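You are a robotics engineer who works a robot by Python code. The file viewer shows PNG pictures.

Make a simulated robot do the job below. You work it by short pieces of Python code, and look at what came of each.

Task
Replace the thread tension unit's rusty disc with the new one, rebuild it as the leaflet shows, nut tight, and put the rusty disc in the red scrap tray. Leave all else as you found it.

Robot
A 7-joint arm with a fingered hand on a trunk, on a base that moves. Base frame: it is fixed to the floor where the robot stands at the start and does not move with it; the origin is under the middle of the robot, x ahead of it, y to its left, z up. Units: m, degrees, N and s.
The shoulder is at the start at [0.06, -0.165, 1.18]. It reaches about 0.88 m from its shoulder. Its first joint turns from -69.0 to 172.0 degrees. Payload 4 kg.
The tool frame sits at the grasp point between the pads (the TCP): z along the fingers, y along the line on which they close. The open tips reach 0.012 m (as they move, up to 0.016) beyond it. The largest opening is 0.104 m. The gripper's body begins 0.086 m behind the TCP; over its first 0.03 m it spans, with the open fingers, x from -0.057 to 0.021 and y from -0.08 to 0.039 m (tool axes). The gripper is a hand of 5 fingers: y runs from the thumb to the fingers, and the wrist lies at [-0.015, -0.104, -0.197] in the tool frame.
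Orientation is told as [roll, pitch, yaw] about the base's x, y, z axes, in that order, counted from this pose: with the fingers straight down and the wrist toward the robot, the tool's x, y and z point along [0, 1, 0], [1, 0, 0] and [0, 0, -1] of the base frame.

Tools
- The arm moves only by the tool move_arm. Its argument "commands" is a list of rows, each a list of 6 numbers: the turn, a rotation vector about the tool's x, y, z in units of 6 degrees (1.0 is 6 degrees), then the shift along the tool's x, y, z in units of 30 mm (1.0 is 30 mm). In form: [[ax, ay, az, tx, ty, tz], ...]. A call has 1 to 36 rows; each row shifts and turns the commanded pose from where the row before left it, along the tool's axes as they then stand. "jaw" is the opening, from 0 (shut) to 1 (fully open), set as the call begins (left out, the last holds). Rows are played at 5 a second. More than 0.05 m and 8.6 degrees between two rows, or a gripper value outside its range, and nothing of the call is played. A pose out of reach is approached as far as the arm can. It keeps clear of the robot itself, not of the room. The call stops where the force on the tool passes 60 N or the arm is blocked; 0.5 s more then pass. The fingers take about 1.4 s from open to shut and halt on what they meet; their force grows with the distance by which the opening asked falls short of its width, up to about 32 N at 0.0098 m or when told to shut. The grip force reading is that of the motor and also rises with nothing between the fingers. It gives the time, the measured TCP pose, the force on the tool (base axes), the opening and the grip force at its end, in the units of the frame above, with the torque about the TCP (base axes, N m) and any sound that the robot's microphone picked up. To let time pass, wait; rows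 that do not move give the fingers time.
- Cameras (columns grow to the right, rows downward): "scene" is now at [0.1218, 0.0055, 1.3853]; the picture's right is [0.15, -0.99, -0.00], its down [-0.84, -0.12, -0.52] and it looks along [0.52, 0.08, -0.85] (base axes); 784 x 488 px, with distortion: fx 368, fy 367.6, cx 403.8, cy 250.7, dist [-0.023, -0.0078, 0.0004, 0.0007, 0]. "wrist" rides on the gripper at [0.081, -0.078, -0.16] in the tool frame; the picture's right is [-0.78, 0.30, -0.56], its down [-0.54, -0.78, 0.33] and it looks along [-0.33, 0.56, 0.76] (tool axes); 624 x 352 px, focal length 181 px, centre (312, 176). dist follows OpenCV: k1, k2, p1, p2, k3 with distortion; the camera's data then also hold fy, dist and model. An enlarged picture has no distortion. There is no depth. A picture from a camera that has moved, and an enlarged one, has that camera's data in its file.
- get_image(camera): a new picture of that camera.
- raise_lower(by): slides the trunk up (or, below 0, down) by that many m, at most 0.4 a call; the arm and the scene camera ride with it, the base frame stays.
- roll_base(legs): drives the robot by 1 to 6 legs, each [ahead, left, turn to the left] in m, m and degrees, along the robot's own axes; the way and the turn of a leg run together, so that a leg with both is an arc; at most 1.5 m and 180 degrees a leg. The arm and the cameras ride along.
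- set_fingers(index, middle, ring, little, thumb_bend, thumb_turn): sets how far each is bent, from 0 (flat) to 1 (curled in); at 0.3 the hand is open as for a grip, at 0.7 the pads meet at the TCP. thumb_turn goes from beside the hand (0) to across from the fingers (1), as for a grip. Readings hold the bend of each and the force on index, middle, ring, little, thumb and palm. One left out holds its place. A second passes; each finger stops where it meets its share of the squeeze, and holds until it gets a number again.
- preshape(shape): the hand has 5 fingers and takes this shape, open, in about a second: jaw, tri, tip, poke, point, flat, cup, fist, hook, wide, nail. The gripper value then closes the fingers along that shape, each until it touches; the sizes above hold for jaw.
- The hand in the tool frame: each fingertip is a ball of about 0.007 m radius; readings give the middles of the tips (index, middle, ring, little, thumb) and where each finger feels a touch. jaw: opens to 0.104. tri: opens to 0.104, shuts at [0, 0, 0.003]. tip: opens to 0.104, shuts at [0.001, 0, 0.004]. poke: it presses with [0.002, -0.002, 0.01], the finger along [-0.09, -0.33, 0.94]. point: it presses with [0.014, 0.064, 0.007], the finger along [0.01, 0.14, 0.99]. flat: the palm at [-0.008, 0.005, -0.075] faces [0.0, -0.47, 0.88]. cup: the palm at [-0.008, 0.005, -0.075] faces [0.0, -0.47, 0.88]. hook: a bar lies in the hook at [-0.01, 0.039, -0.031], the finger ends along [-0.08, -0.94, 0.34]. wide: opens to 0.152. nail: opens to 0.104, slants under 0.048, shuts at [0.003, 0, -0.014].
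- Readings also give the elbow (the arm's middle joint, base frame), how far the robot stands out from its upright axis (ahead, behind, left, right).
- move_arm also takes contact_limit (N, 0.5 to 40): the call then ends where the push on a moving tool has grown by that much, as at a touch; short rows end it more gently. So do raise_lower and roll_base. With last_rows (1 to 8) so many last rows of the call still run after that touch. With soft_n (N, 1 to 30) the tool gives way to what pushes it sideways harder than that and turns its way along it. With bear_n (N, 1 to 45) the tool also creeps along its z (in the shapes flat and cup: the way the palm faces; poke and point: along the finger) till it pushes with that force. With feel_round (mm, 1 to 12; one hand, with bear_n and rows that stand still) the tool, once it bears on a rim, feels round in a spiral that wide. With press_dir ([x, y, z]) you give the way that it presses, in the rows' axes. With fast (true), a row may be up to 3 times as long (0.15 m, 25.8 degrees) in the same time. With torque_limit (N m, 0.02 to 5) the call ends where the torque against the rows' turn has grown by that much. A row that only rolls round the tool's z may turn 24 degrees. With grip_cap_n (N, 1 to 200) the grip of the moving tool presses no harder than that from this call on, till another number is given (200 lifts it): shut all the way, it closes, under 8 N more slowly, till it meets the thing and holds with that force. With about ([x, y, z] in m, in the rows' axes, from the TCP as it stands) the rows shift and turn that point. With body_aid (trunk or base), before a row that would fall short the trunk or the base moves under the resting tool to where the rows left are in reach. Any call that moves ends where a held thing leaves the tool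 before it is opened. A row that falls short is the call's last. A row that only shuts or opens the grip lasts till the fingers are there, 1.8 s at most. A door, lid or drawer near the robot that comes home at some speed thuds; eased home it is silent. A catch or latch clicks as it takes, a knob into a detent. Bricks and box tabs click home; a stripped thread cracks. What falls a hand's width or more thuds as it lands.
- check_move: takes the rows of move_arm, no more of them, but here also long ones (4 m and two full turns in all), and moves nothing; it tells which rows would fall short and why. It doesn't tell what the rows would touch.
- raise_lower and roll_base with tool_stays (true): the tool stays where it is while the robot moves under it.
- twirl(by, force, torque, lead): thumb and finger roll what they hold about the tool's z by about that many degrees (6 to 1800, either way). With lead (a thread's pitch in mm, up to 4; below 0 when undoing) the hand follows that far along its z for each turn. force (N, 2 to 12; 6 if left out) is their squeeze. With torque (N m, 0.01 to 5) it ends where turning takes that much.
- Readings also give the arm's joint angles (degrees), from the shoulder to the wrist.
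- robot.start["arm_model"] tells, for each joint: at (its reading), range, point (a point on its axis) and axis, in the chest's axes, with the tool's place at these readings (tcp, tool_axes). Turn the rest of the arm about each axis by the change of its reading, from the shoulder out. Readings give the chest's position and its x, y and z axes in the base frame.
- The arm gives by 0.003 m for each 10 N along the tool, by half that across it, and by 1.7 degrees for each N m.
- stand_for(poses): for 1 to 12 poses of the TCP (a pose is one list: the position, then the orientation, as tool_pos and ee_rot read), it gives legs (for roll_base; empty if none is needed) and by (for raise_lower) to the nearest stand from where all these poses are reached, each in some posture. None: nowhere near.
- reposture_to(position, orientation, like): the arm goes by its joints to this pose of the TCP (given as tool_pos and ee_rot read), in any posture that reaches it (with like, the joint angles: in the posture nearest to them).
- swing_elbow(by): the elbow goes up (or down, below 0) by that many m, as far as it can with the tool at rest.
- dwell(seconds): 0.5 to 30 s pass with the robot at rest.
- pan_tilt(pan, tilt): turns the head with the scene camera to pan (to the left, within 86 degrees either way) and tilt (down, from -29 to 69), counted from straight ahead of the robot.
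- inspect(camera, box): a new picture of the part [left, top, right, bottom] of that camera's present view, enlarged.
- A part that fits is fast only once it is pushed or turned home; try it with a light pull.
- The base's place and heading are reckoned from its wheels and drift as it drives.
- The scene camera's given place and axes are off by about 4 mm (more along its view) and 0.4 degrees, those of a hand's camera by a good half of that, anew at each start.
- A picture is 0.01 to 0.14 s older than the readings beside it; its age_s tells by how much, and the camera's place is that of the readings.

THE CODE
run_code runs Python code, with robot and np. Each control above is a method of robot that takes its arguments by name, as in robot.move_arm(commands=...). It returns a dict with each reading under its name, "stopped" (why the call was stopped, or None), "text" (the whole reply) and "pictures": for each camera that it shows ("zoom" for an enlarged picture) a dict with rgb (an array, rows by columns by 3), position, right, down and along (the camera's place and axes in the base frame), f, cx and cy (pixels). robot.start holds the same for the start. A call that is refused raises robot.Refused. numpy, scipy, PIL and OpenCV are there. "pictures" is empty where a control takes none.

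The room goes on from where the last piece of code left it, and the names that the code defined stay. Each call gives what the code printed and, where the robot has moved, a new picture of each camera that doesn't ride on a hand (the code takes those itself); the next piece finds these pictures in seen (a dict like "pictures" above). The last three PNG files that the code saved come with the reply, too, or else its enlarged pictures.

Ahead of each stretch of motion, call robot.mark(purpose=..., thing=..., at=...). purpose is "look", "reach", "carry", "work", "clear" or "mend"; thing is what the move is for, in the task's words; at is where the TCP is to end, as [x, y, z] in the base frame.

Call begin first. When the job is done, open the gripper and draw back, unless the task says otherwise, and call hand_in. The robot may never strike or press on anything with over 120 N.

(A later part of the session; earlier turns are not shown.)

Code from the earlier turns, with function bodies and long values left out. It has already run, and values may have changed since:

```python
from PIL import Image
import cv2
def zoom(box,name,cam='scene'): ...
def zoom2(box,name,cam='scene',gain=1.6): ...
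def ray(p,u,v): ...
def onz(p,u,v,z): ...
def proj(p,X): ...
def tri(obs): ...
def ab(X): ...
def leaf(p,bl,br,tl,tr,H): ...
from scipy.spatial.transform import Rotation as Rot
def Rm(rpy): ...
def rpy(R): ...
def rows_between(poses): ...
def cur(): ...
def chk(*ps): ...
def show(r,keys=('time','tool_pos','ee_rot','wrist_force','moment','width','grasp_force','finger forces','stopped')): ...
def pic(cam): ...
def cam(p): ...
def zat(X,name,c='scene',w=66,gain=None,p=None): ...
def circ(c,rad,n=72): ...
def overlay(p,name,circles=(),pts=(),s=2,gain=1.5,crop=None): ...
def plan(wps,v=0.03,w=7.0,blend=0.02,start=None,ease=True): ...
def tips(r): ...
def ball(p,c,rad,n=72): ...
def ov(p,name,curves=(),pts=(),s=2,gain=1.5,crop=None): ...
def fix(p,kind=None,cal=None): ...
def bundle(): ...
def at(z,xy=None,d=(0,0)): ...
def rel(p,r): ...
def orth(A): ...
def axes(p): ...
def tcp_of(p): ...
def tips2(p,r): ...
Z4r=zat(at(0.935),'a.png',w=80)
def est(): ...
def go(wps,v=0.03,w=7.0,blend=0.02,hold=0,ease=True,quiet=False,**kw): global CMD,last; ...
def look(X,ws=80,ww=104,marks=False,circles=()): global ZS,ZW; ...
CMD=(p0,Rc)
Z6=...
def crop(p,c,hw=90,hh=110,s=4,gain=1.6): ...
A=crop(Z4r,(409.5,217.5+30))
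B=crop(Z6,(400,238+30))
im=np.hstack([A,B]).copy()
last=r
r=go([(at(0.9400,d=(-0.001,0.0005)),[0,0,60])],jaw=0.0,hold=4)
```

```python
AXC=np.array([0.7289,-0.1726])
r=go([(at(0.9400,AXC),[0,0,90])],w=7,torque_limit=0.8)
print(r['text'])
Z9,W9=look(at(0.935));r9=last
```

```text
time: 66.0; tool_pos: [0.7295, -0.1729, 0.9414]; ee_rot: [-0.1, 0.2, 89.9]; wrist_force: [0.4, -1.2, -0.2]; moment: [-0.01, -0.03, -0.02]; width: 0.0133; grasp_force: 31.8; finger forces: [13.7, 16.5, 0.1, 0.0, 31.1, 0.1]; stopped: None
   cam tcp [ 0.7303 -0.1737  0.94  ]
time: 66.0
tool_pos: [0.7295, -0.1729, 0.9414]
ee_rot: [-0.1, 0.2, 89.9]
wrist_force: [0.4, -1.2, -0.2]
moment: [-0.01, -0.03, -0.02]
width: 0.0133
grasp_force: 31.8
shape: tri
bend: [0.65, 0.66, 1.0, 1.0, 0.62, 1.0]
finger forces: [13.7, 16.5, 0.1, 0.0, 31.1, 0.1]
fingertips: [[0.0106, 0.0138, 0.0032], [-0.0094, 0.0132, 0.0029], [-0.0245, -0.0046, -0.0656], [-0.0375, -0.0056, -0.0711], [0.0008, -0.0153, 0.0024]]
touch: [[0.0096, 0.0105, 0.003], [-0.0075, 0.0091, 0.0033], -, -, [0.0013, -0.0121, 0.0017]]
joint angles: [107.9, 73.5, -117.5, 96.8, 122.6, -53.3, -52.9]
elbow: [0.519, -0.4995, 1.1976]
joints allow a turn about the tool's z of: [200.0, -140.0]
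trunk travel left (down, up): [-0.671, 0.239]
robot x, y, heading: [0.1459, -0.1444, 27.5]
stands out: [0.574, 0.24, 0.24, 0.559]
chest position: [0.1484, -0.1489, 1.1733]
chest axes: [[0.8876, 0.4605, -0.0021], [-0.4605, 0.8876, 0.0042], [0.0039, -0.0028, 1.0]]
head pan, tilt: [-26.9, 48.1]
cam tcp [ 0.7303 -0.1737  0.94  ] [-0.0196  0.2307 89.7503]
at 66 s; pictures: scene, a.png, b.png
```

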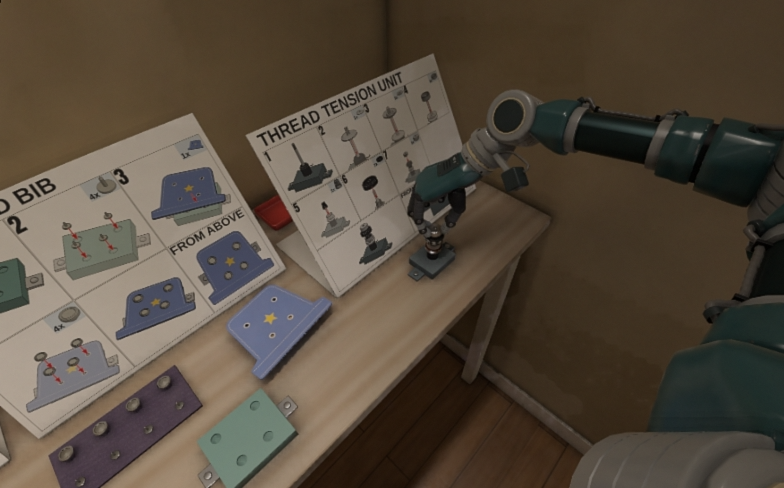

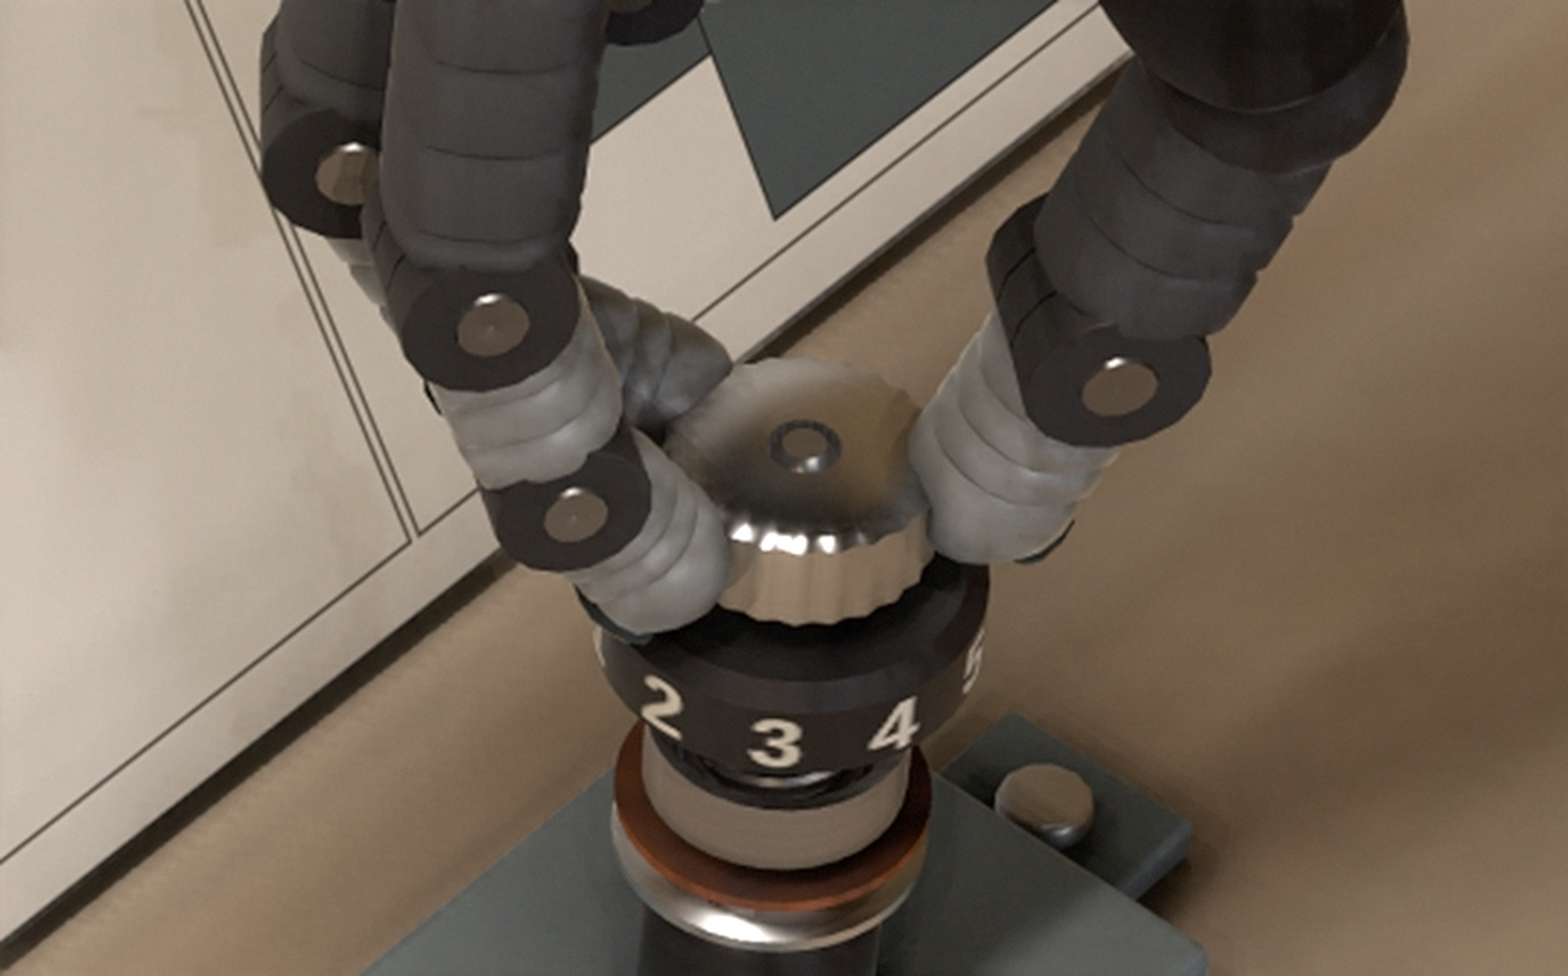

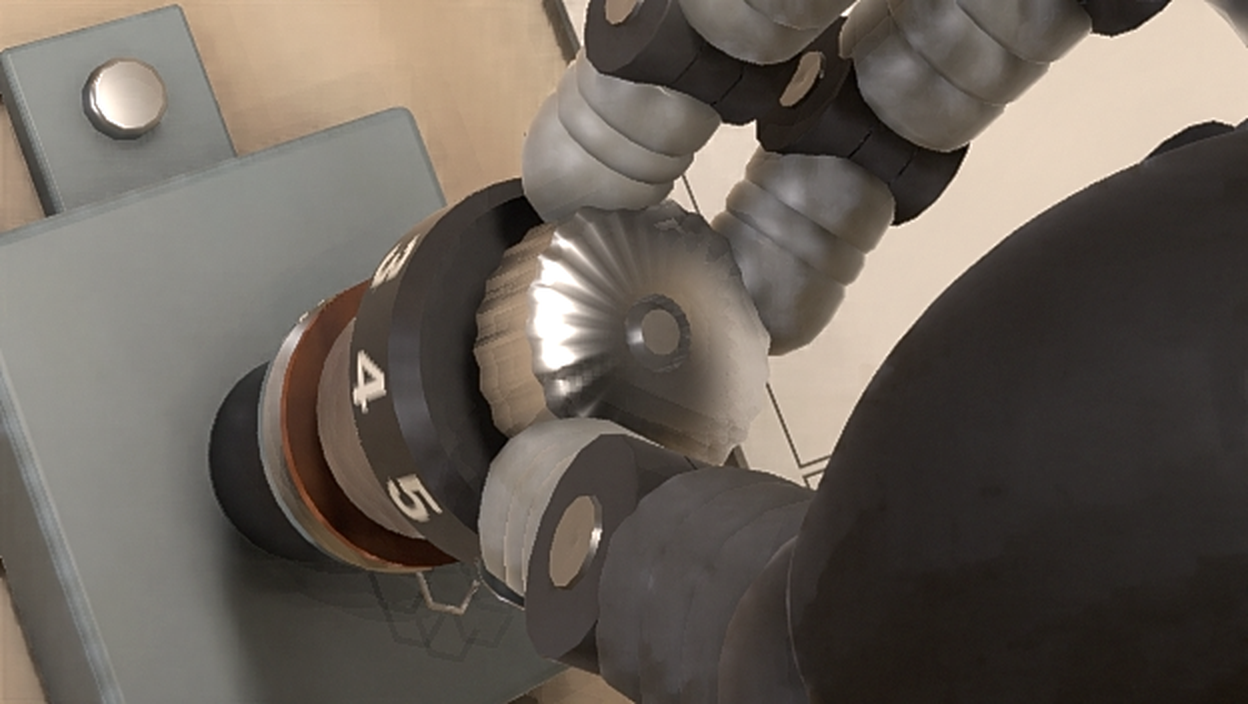

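```python
r=go([(at(0.9403,AXC),[0,0,170])],w=8.4,torque_limit=0.6)
print(r['text'])
Z10,W10=look(at(0.935));r10=last
```

```text
time: 68.9; tool_pos: [0.7301, -0.1712, 0.9409]; ee_rot: [-0.3, -0.1, 170.1]; wrist_force: [-1.4, 3.0, 0.0]; moment: [0.02, -0.01, -0.03]; width: 0.0133; grasp_force: 32.2; finger forces: [19.1, 26.0, 0.0, 0.0, 32.0, 0.1]; stopped: None
   cam tcp [ 0.7283 -0.1712  0.9406]
time: 68.9
tool_pos: [0.7301, -0.1712, 0.9409]
ee_rot: [-0.3, -0.1, 170.1]
wrist_force: [-1.4, 3.0, 0.0]
moment: [0.02, -0.01, -0.03]
width: 0.0133
grasp_force: 32.2
shape: tri
bend: [0.66, 0.64, 1.0, 1.0, 0.62, 1.0]
finger forces: [19.1, 26.0, 0.0, 0.0, 32.0, 0.1]
fingertips: [[0.0084, 0.0122, 0.0032], [-0.0041, 0.0134, 0.0027], [-0.0245, -0.0046, -0.0656], [-0.0375, -0.0056, -0.0711], [-0.0005, -0.0171, 0.0021]]
touch: [[0.0063, 0.0102, 0.0032], [-0.003, 0.0107, 0.0027], -, -, [0.0005, -0.0131, 0.0017]]
joint angles: [98.3, 50.4, -111.2, 69.5, 130.2, -100.1, -126.1]
elbow: [0.5954, -0.3795, 1.2034]
joints allow a turn about the tool's z of: [280.0, -60.0]
trunk travel left (down, up): [-0.671, 0.239]
robot x, y, heading: [0.1457, -0.1444, 27.5]
stands out: [0.654, 0.24, 0.24, 0.49]
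chest position: [0.1496, -0.1468, 1.1752]
chest axes: [[0.8876, 0.4605, -0.0028], [-0.4605, 0.8877, 0.0027], [0.0037, -0.0011, 1.0]]
head pan, tilt: [-26.9, 48.1]
cam tcp [ 0.7283 -0.1712  0.9406] [ -0.3012  -0.2372 170.0909]
at 69 s; pictures: scene, a.png, b.png
```

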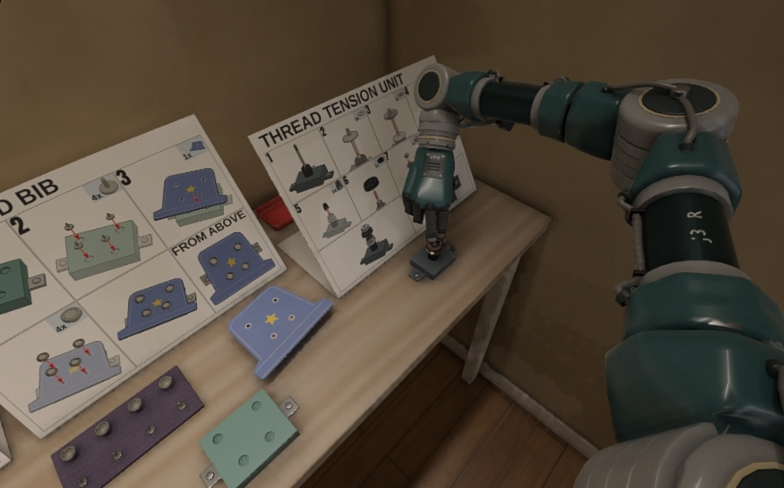

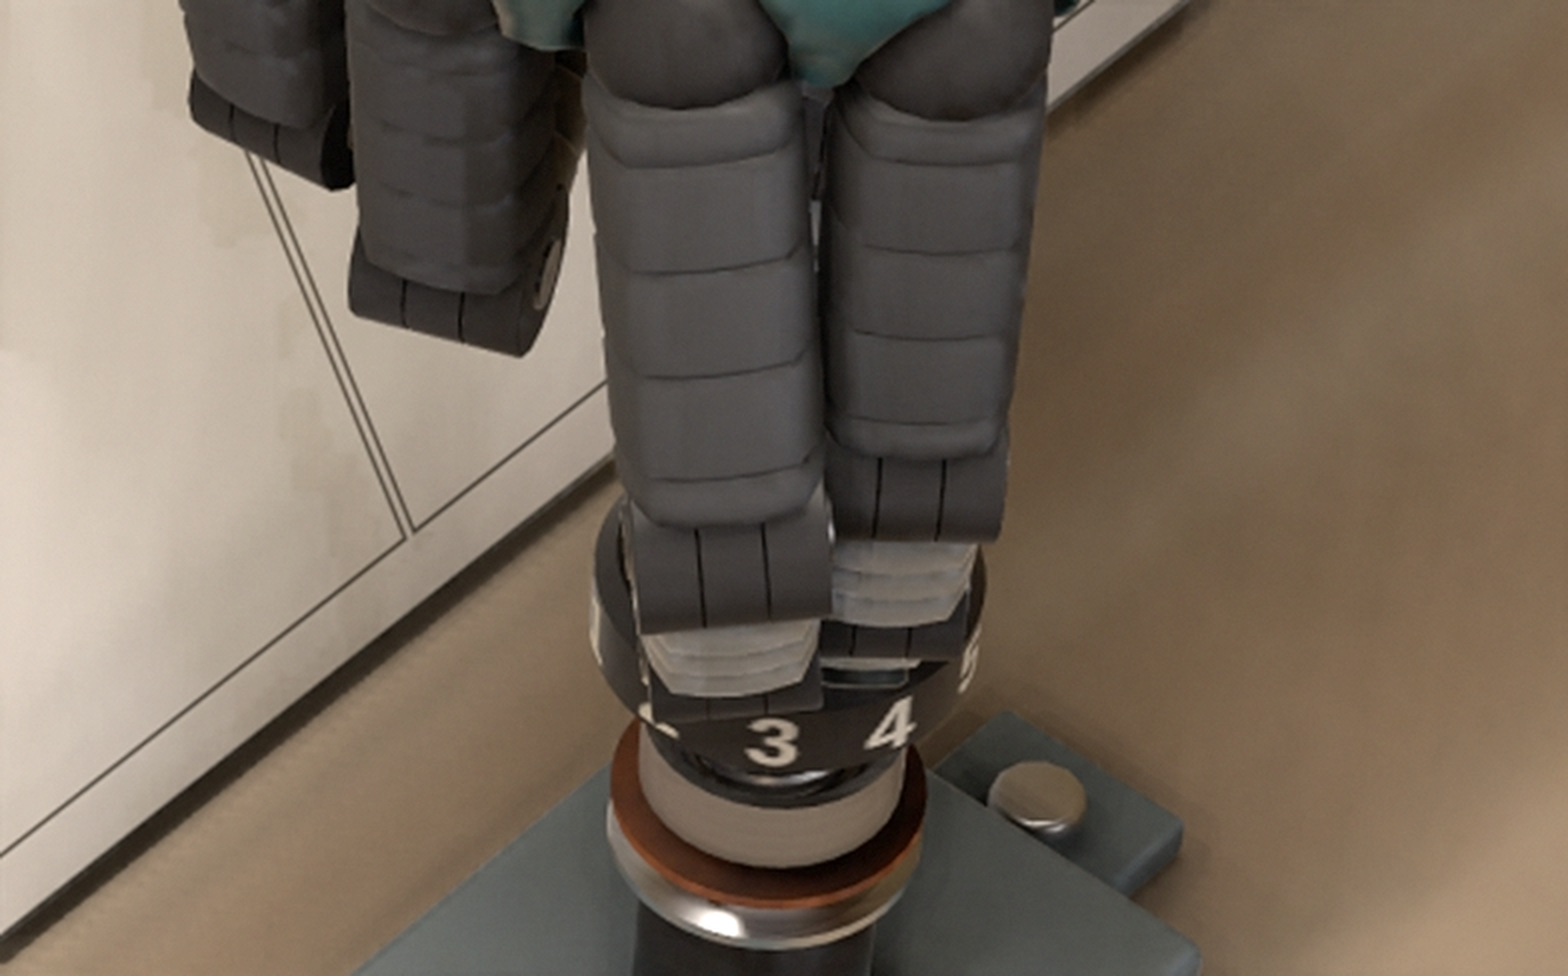

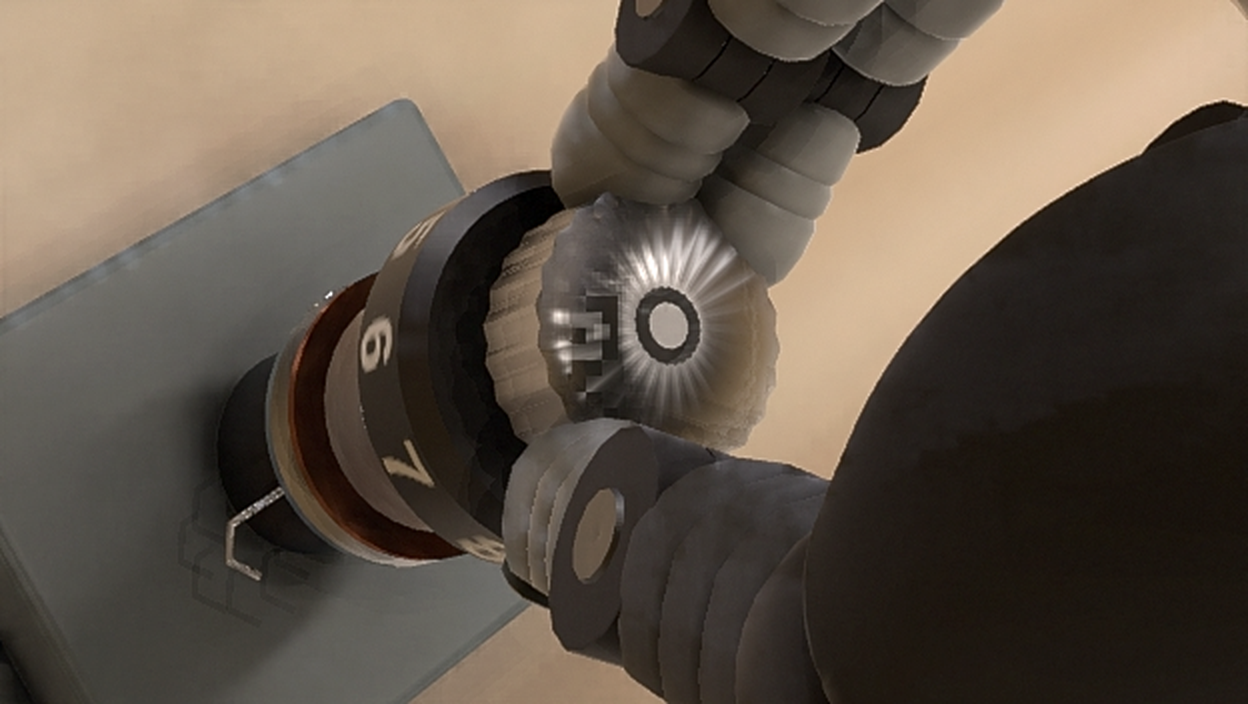

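```python
def turn_rows(deg,step=18):
    # deg: change of base yaw (CCW from above positive); tool z points down
    n=int(np.ceil(abs(deg)/step+1.0))
    sp=np.ones(n)
    if n>=3: sp[0]=0.55;sp[-1]=0.45
    d=deg*sp/sp.sum()
    return [[0,0,float(-x/6),0,0,0] for x in d]
def turn(deg,pre=0,step=18,dz=0.0,dxy=(0,0),post=0,quiet=False,**kw):
    global last,CMD
    if CMD is None: CMD=est()
    p,R=CMD
    rows=[[0.]*6]*pre
    if dz or any(dxy):
        t=R.T@np.array([dxy[0],dxy[1],dz])/0.03
        first=[0,0,0]+[float(x) for x in t]
        rows=(rows[:-1] if pre else [])+[first]
    rows=rows+turn_rows(deg,step)+[[0.]*6]*post
    r=robot.move_arm(commands=rows,**kw);last=r
    CMD=(p+[dxy[0],dxy[1],dz],R@Rot.from_rotvec([0,0,-deg],degrees=True).as_matrix()) if not r['stopped'] and 'bear_n' not in kw else None
    if not quiet: show(r)
    return r
print(robot.check_move(commands=turn_rows(-180))['text'])
r=turn(-180,pre=3,jaw=0.040/0.104)
print(r['joint angles'],r['elbow'])
Z11,W11=look(at(0.935),circles=[(at(0.9419),0.002),(at(0.931),0.0125)]);r11=last
```

```text
every row is in reach
fingertips at the last pose, as now bent (base frame): [[0.744, -0.167, 0.937], [0.743, -0.179, 0.937], [0.721, -0.196, 1.005], [0.717, -0.207, 1.01], [0.713, -0.17, 0.938]]
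time: 73.5; tool_pos: [0.7302, -0.1735, 0.9404]; ee_rot: [-0.1, -0.2, -10.3]; wrist_force: [0.4, 0.1, 0.7]; moment: [0.02, 0.02, -0.05]; width: 0.0429; grasp_force: 0.0; finger forces: [0.0, 0.0, 0.0, 0.0, 0.0, 0.1]; stopped: None
[102.0, 68.0, -110.8, 120.6, 51.2, -81.5, 96.0] [0.5425, -0.4712, 1.1959]
cam tcp [ 0.7295 -0.1739  0.9407] [ -0.0911  -0.1355 -10.2912]
at 73 s; pictures: scene, a.png, b.png
```

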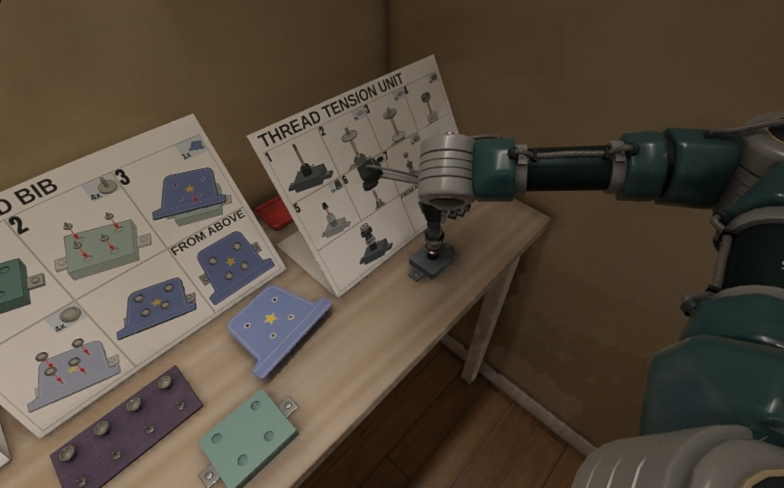

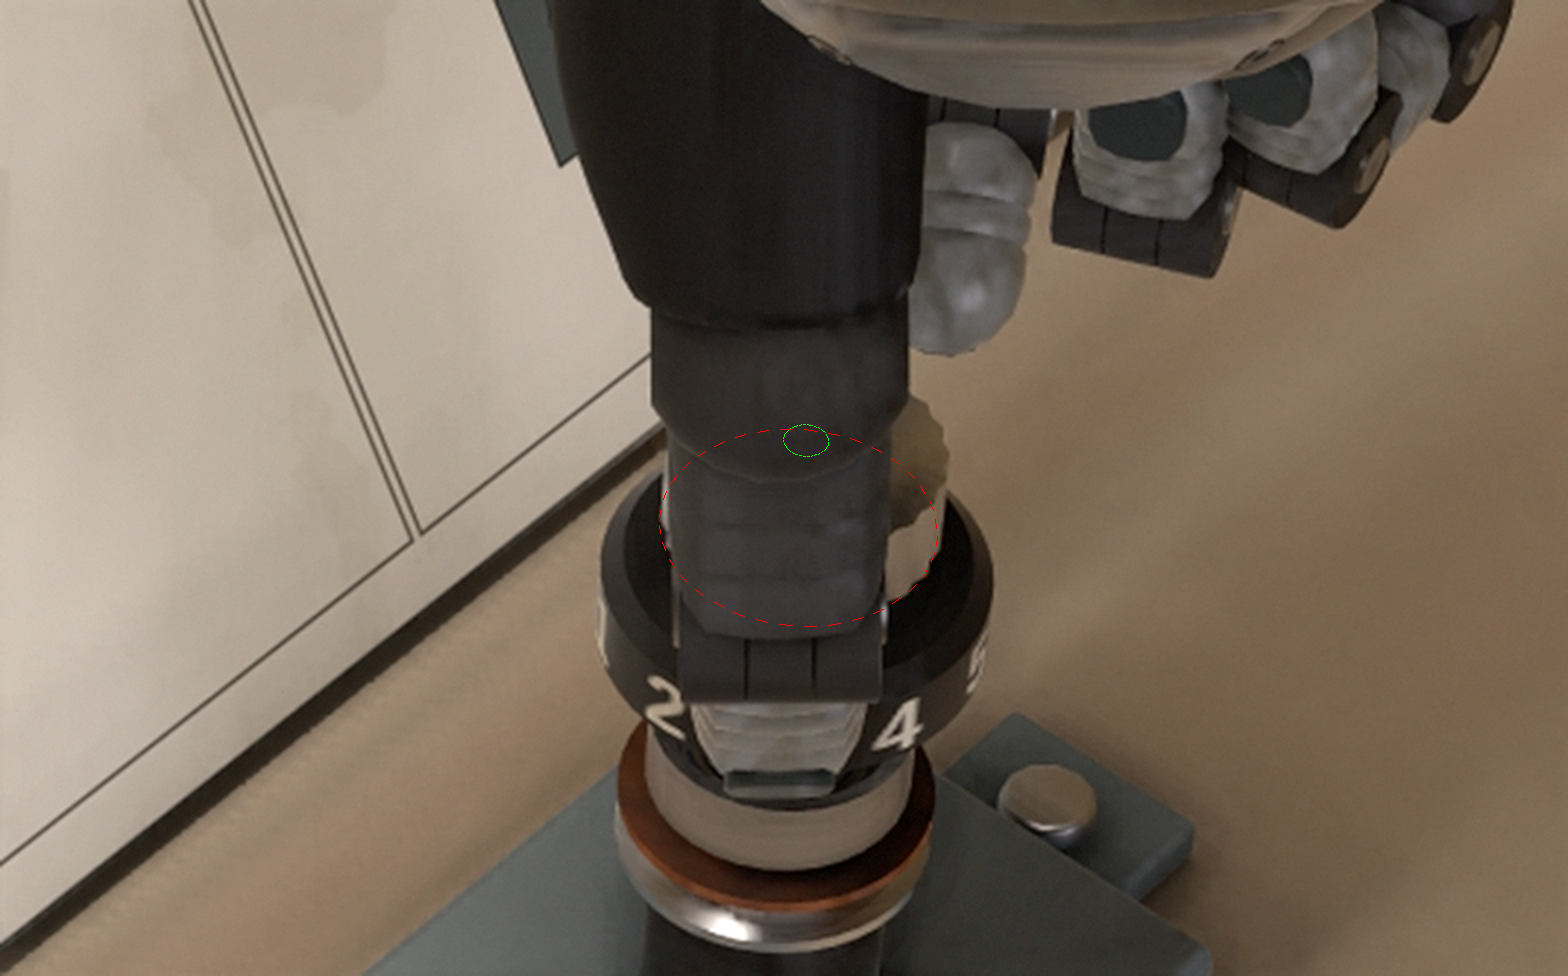

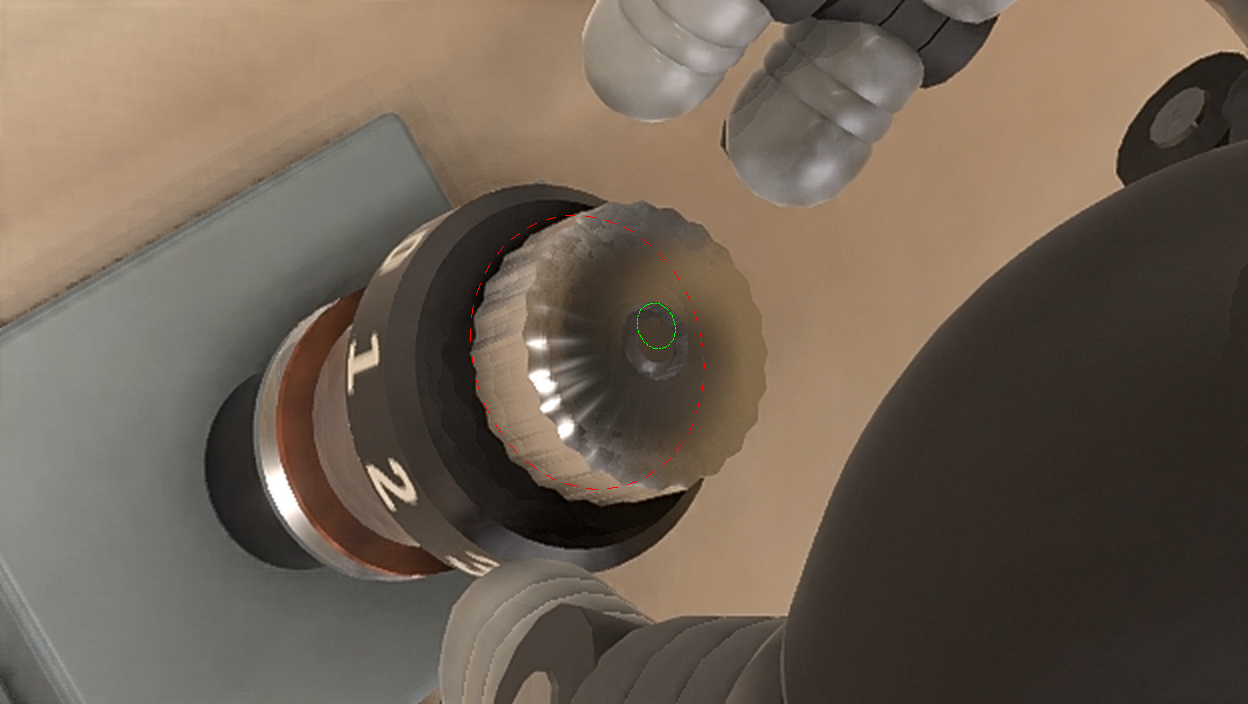

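```python
TURNED=110
def stroke(deg,dz=0.0,cap=12,tl=0.4,step=16):
    global TURNED
    r=turn(deg,pre=5,step=step,dz=dz,jaw=0.0,grip_cap_n=cap,torque_limit=tl,post=0)
    print('   tips',r['fingertips'][0],r['fingertips'][1],r['fingertips'][4])
    if not r['stopped']: TURNED+=deg
    return r
r=stroke(180)
Wa=fix(zat(at(0.935),'c.png',c='wrist',w=104))
if not r['stopped']:
    r=turn(-180,pre=3,jaw=0.038/0.104)
    Z12,W12=look(at(0.935),circles=[(at(0.9419),0.002),(at(0.931),0.0125)]);r12=last
```

```text
time: 78.7; tool_pos: [0.7283, -0.1714, 0.9405]; ee_rot: [0.0, 0.0, 170.0]; wrist_force: [-2.6, 1.2, 1.0]; moment: [0.03, 0.06, -0.01]; width: 0.0191; grasp_force: 12.0; finger forces: [5.7, 7.3, 0.0, 0.0, 9.0, 0.0]; stopped: None
   tips [0.0093, 0.0141, 0.0034] [-0.0092, 0.0145, 0.0028] [-0.0016, -0.0168, 0.0021]
time: 82.8; tool_pos: [0.7296, -0.1713, 0.9414]; ee_rot: [0.0, -0.4, -10.1]; wrist_force: [-0.8, 1.3, -0.7]; moment: [0.01, 0.0, -0.02]; width: 0.0371; grasp_force: 0.0; finger forces: [0.0, 0.0, 0.0, 0.0, 0.0, 0.0]; stopped: None
cam tcp [ 0.7298 -0.1722  0.9402] [ -0.02    -0.3565 -10.1196]
at 83 s; pictures: scene, c.png, a.png, b.png
```

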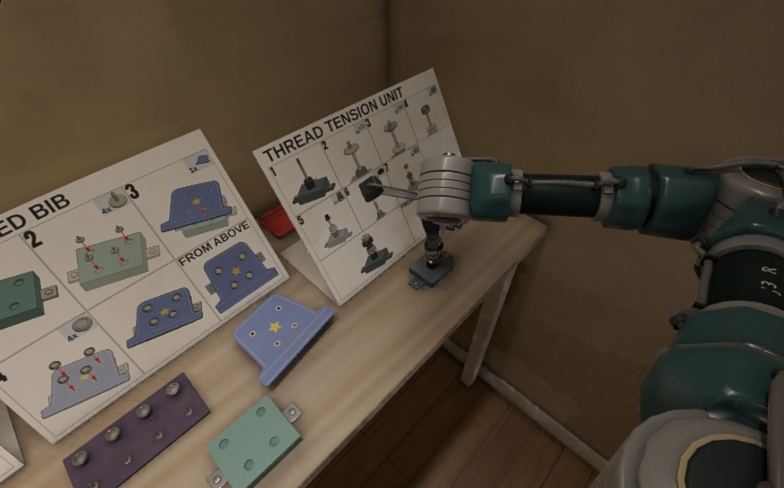

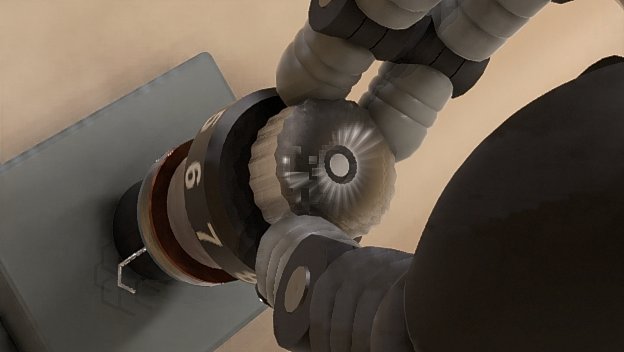

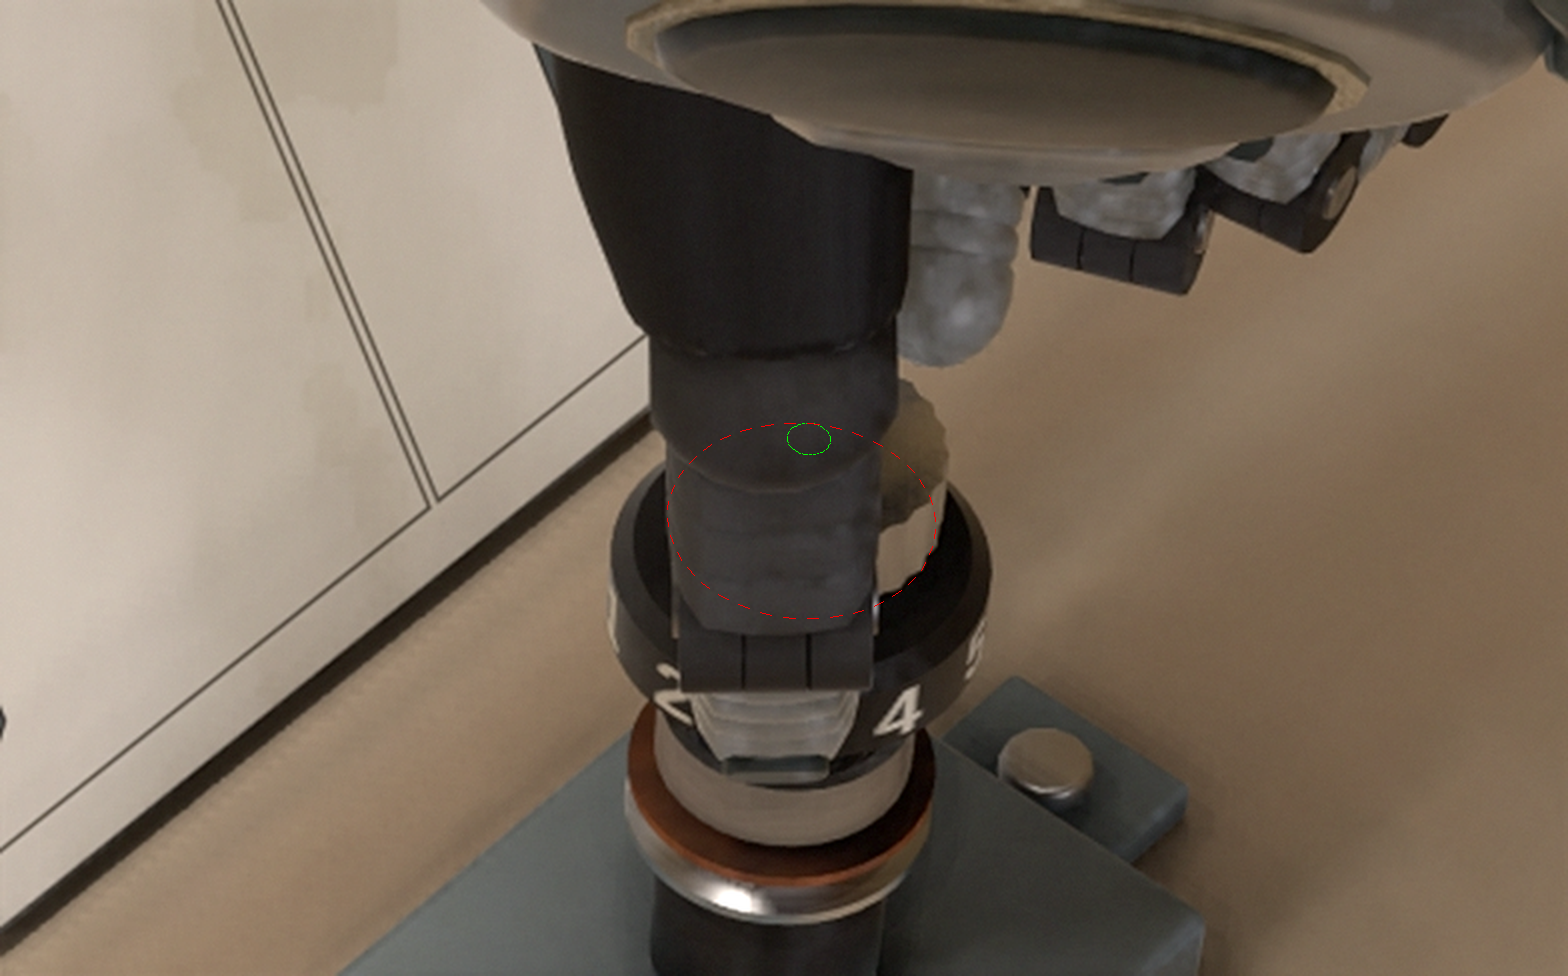

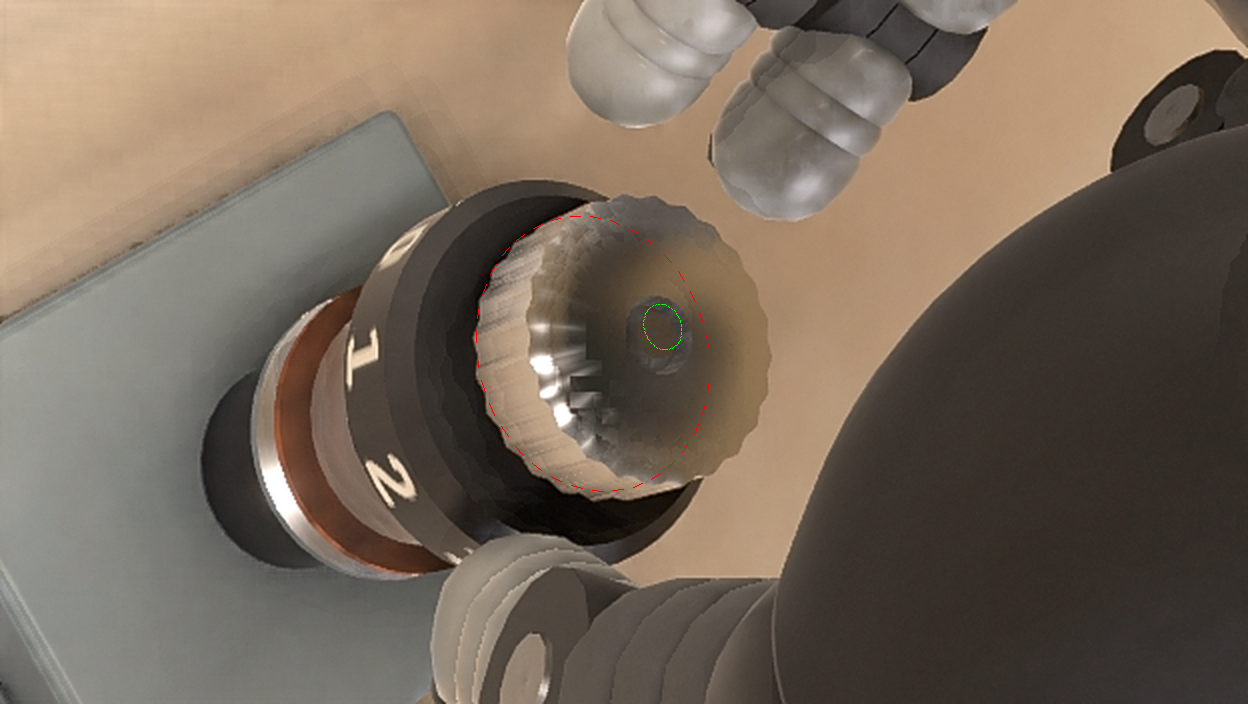

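```python
def yaw_now(): return rpy(CMD[1])[2]
def ustroke(deg,cap=12,tl=0.4,step=18,pull=0.0012):
    """grip, undo by deg, light pull at the end"""
    global last,CMD,TURNED
    p,R=CMD
    dz=deg/360*0.001+pull
    rows=[[0.]*6]*4+turn_rows(deg,step)+[[0,0,0,0,0,-dz/0.03]]+[[0.]*6]*3
    r=robot.move_arm(commands=rows,jaw=0.0,grip_cap_n=cap,torque_limit=tl);last=r
    CMD=(p+[0,0,dz],R@Rot.from_rotvec([0,0,-deg],degrees=True).as_matrix()) if not r['stopped'] else None
    if not r['stopped']: TURNED+=deg
    show(r,('time','tool_pos','ee_rot','mean force','moment','width','finger forces','stopped'))
    print('   tips',r['fingertips'][0],r['fingertips'][1],r['fingertips'][4],'turned',TURNED,[l for l in r['text'].split('\n') if 'sound' in l or 'heard' in l])
    return r
print(robot.check_move(commands=turn_rows(195)+turn_rows(-225))['text'])
r=ustroke(195)
print(r['joint angles'])
Wa=fix(zat(at(0.935),'c.png',c='wrist',w=104))
```

```text
every row is in reach
fingertips at the last pose, as now bent (base frame): [[0.756, -0.182, 0.937], [0.744, -0.196, 0.937], [0.708, -0.187, 0.996], [0.701, -0.194, 1.002], [0.709, -0.155, 0.937]]
time: 87.6; tool_pos: [0.7289, -0.1723, 0.9406]; ee_rot: [0.1, 0.1, -174.8]; mean force: [-2.67, 1.82, -2.5]; moment: [0.02, 0.03, -0.01]; width: 0.0154; finger forces: [5.8, 7.6, 0.0, 0.0, 9.9, 0.1]; stopped: None
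   tips [0.0097, 0.0149, 0.0038] [-0.0089, 0.0147, 0.0042] [-0.0018, -0.0156, 0.0024] turned 485 []
[83.1, 48.1, -89.2, 67.9, 112.7, -111.3, -134.3]
at 88 s; pictures: scene, c.png
```

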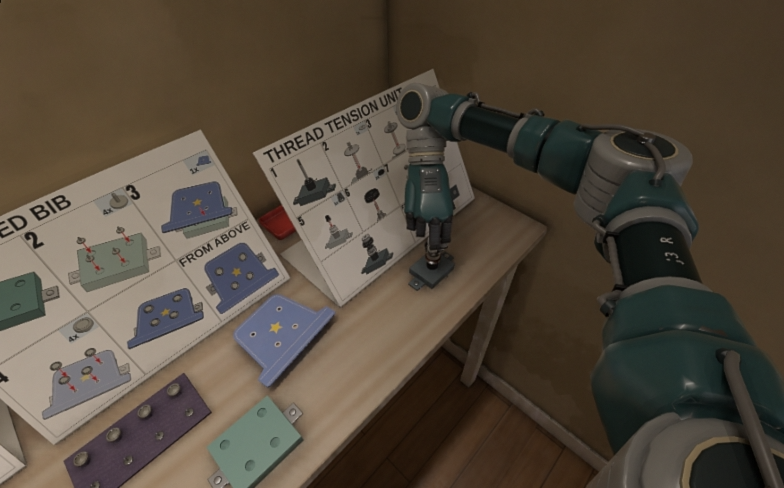

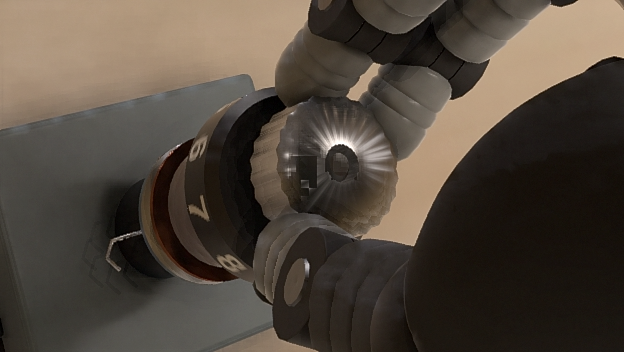

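```python
def cycle(n,deg=220):
    for i in range(n):
        y=yaw_now()%360
        r=turn(-(y+40),pre=2,step=20,dz=-0.0012,jaw=0.038/0.104,quiet=True)
        if r['stopped']: show(r);return r
        r=ustroke(deg)
        if r['stopped'] or r['mean force'][2]>-1.0: return r
    return r
r=cycle(3)
print(r['joint angles'],CMD[0])
Z13,W13=look(at(0.935))
```

```text
time: 98.2; tool_pos: [0.7295, -0.172, 0.9412]; ee_rot: [0.1, 0.0, 180.0]; mean force: [-2.6, 1.32, -0.98]; moment: [-0.02, 0.03, 0.01]; width: 0.0157; finger forces: [8.0, 6.8, 0.1, 0.0, 10.2, 0.0]; stopped: None
   tips [0.0087, 0.0142, 0.0053] [-0.0091, 0.0151, 0.0039] [-0.0011, -0.0174, 0.0032] turned 705 []
[81.9, 49.0, -87.9, 67.7, 113.8, -109.6, -130.3] [ 0.7289 -0.1726  0.9427]
cam tcp [ 0.7288 -0.1736  0.9409] [  0.0592   0.0196 179.9637]
at 98 s; pictures: scene, a.png, b.png
```

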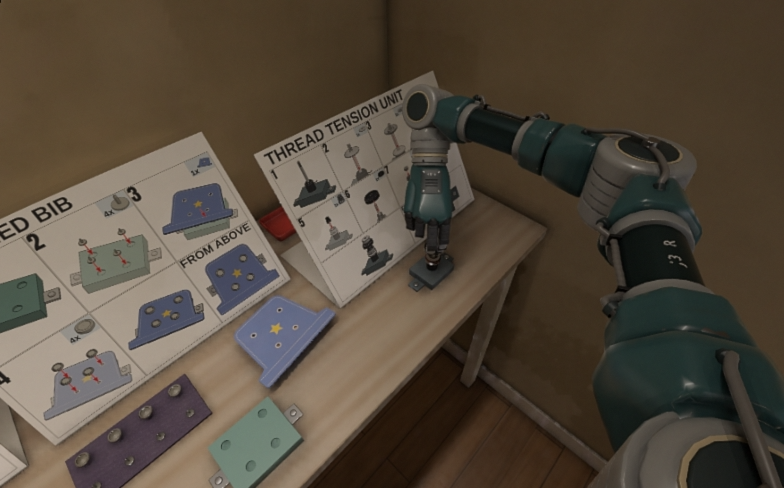

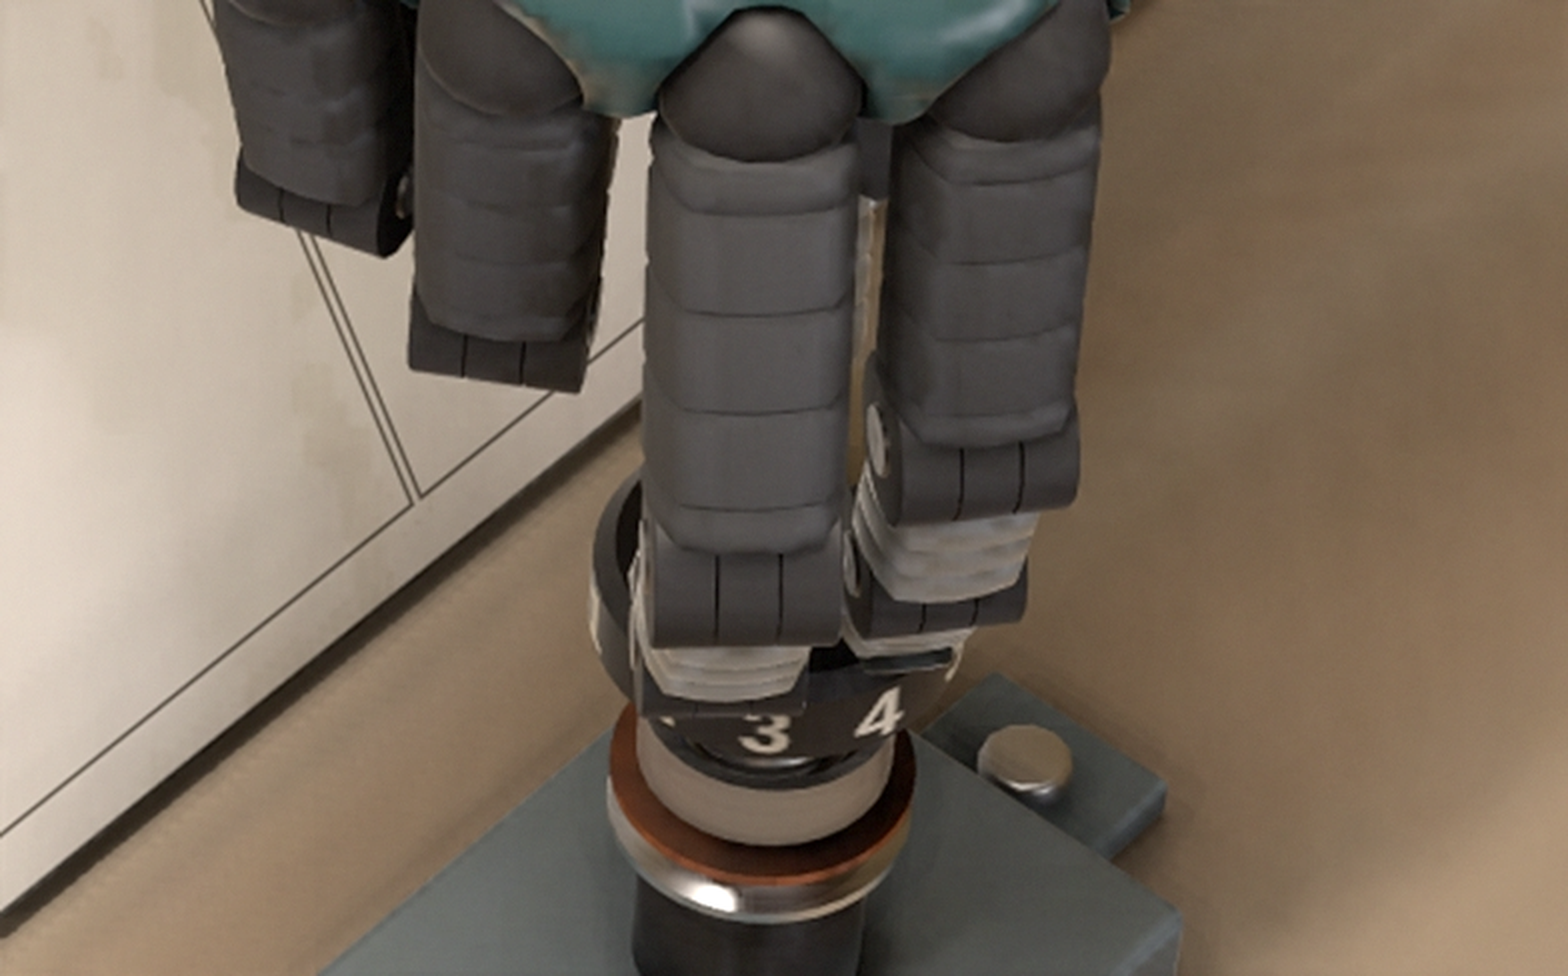

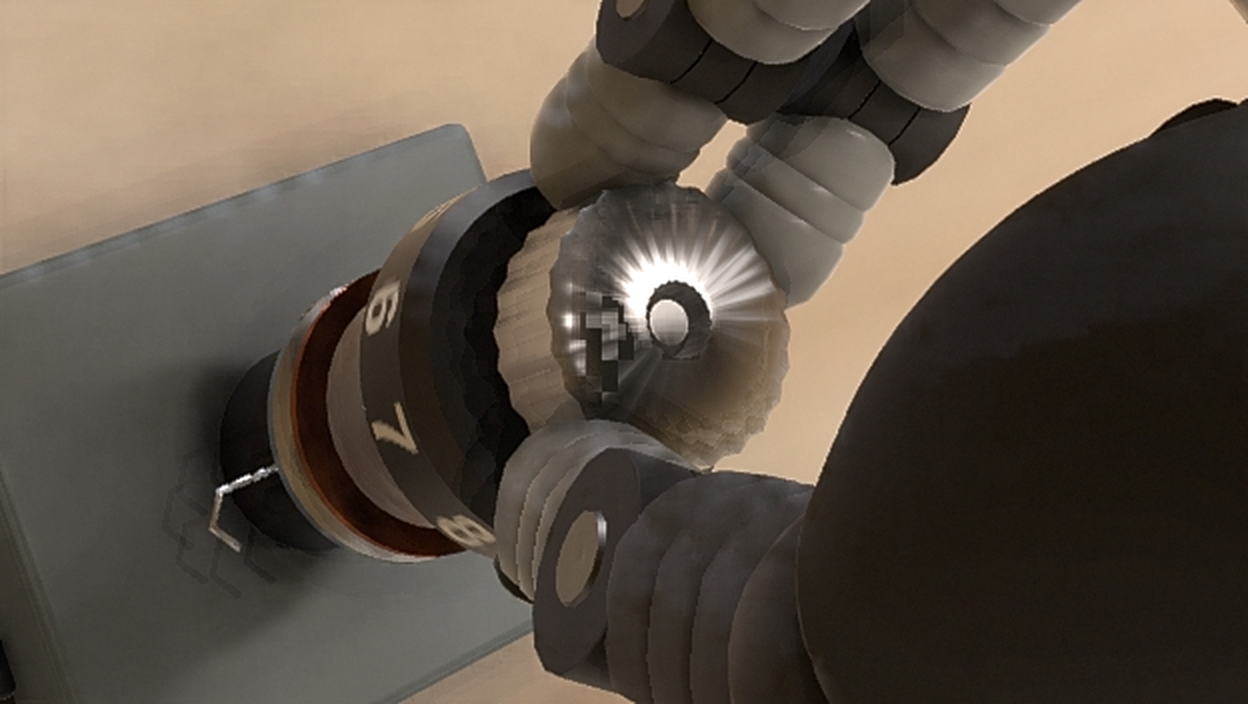

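```python
r=go([(CMD[0]+[0,0,0.002],CMD[1])],hold=3)
print(r['mean force'],r['fingertips'])
```

```text
time: 99.0; tool_pos: [0.7295, -0.172, 0.9417]; ee_rot: [0.2, 0.0, 179.9]; wrist_force: [-2.9, 1.9, -4.6]; moment: [0.04, 0.04, -0.03]; width: 0.0156; grasp_force: 12.0; finger forces: [7.8, 6.5, 0.0, 0.0, 9.9, 0.0]; stopped: None
   cam tcp [ 0.729  -0.1736  0.9424]
[-2.47, 0.37, -3.17] [[0.0087, 0.0142, 0.0053], [-0.0091, 0.0151, 0.0039], [-0.0248, -0.0041, -0.0657], [-0.0375, -0.0048, -0.0702], [-0.0011, -0.0174, 0.0032]]
at 99 s; pictures: scene
```

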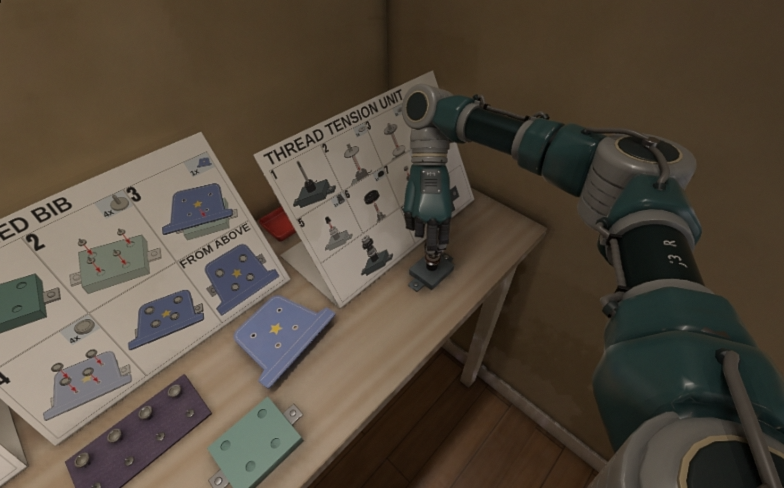

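```python
PULL=0.0028
def cycle(n,deg=220):
    for i in range(n):
        y=yaw_now()%360
        r=turn(-(y+40),pre=2,step=20,dz=-PULL,jaw=0.038/0.104,quiet=True)
        if r['stopped']: show(r);return r
        r=ustroke(deg,pull=PULL)
        if r['stopped'] or r['mean force'][2]>-1.2: return r
    return r
r=cycle(3)
print(r['joint angles'],CMD[0])
W13=fix(zat(at(0.938),'c.png',c='wrist',w=104))
```

```text
time: 110.2; tool_pos: [0.7299, -0.1713, 0.9443]; ee_rot: [0.1, 0.2, 180.0]; mean force: [-3.0, -1.33, -4.13]; moment: [0.03, 0.0, -0.01]; width: 0.0178; finger forces: [5.7, 6.9, 0.0, 0.1, 8.3, 0.0]; stopped: None
   tips [0.0082, 0.0149, 0.0042] [-0.01, 0.0154, 0.004] [-0.0017, -0.0174, 0.0016] turned 925 []
time: 120.9; tool_pos: [0.7302, -0.172, 0.944]; ee_rot: [0.2, -0.1, 179.9]; mean force: [-3.58, -1.33, -3.76]; moment: [0.0, 0.01, -0.02]; width: 0.0174; finger forces: [6.2, 7.6, 0.1, 0.0, 8.9, 0.0]; stopped: None
   tips [0.0094, 0.0148, 0.0046] [-0.0088, 0.0156, 0.0046] [-0.0003, -0.0168, 0.0027] turned 1145 []
time: 131.8; tool_pos: [0.7292, -0.1737, 0.9438]; ee_rot: [0.0, -0.2, 179.7]; mean force: [-2.21, -2.94, -3.28]; moment: [-0.01, 0.02, -0.03]; width: 0.0171; finger forces: [5.8, 7.6, 0.0, 0.0, 10.3, 0.1]; stopped: None
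   tips [0.0095, 0.0143, 0.003] [-0.008, 0.0159, 0.0043] [-0.0004, -0.0177, 0.0027] turned 1365 []
[83.4, 49.0, -90.2, 67.6, 115.2, -109.0, -130.4] [ 0.7289 -0.1726  0.9465]
at 132 s; pictures: scene, c.png
```

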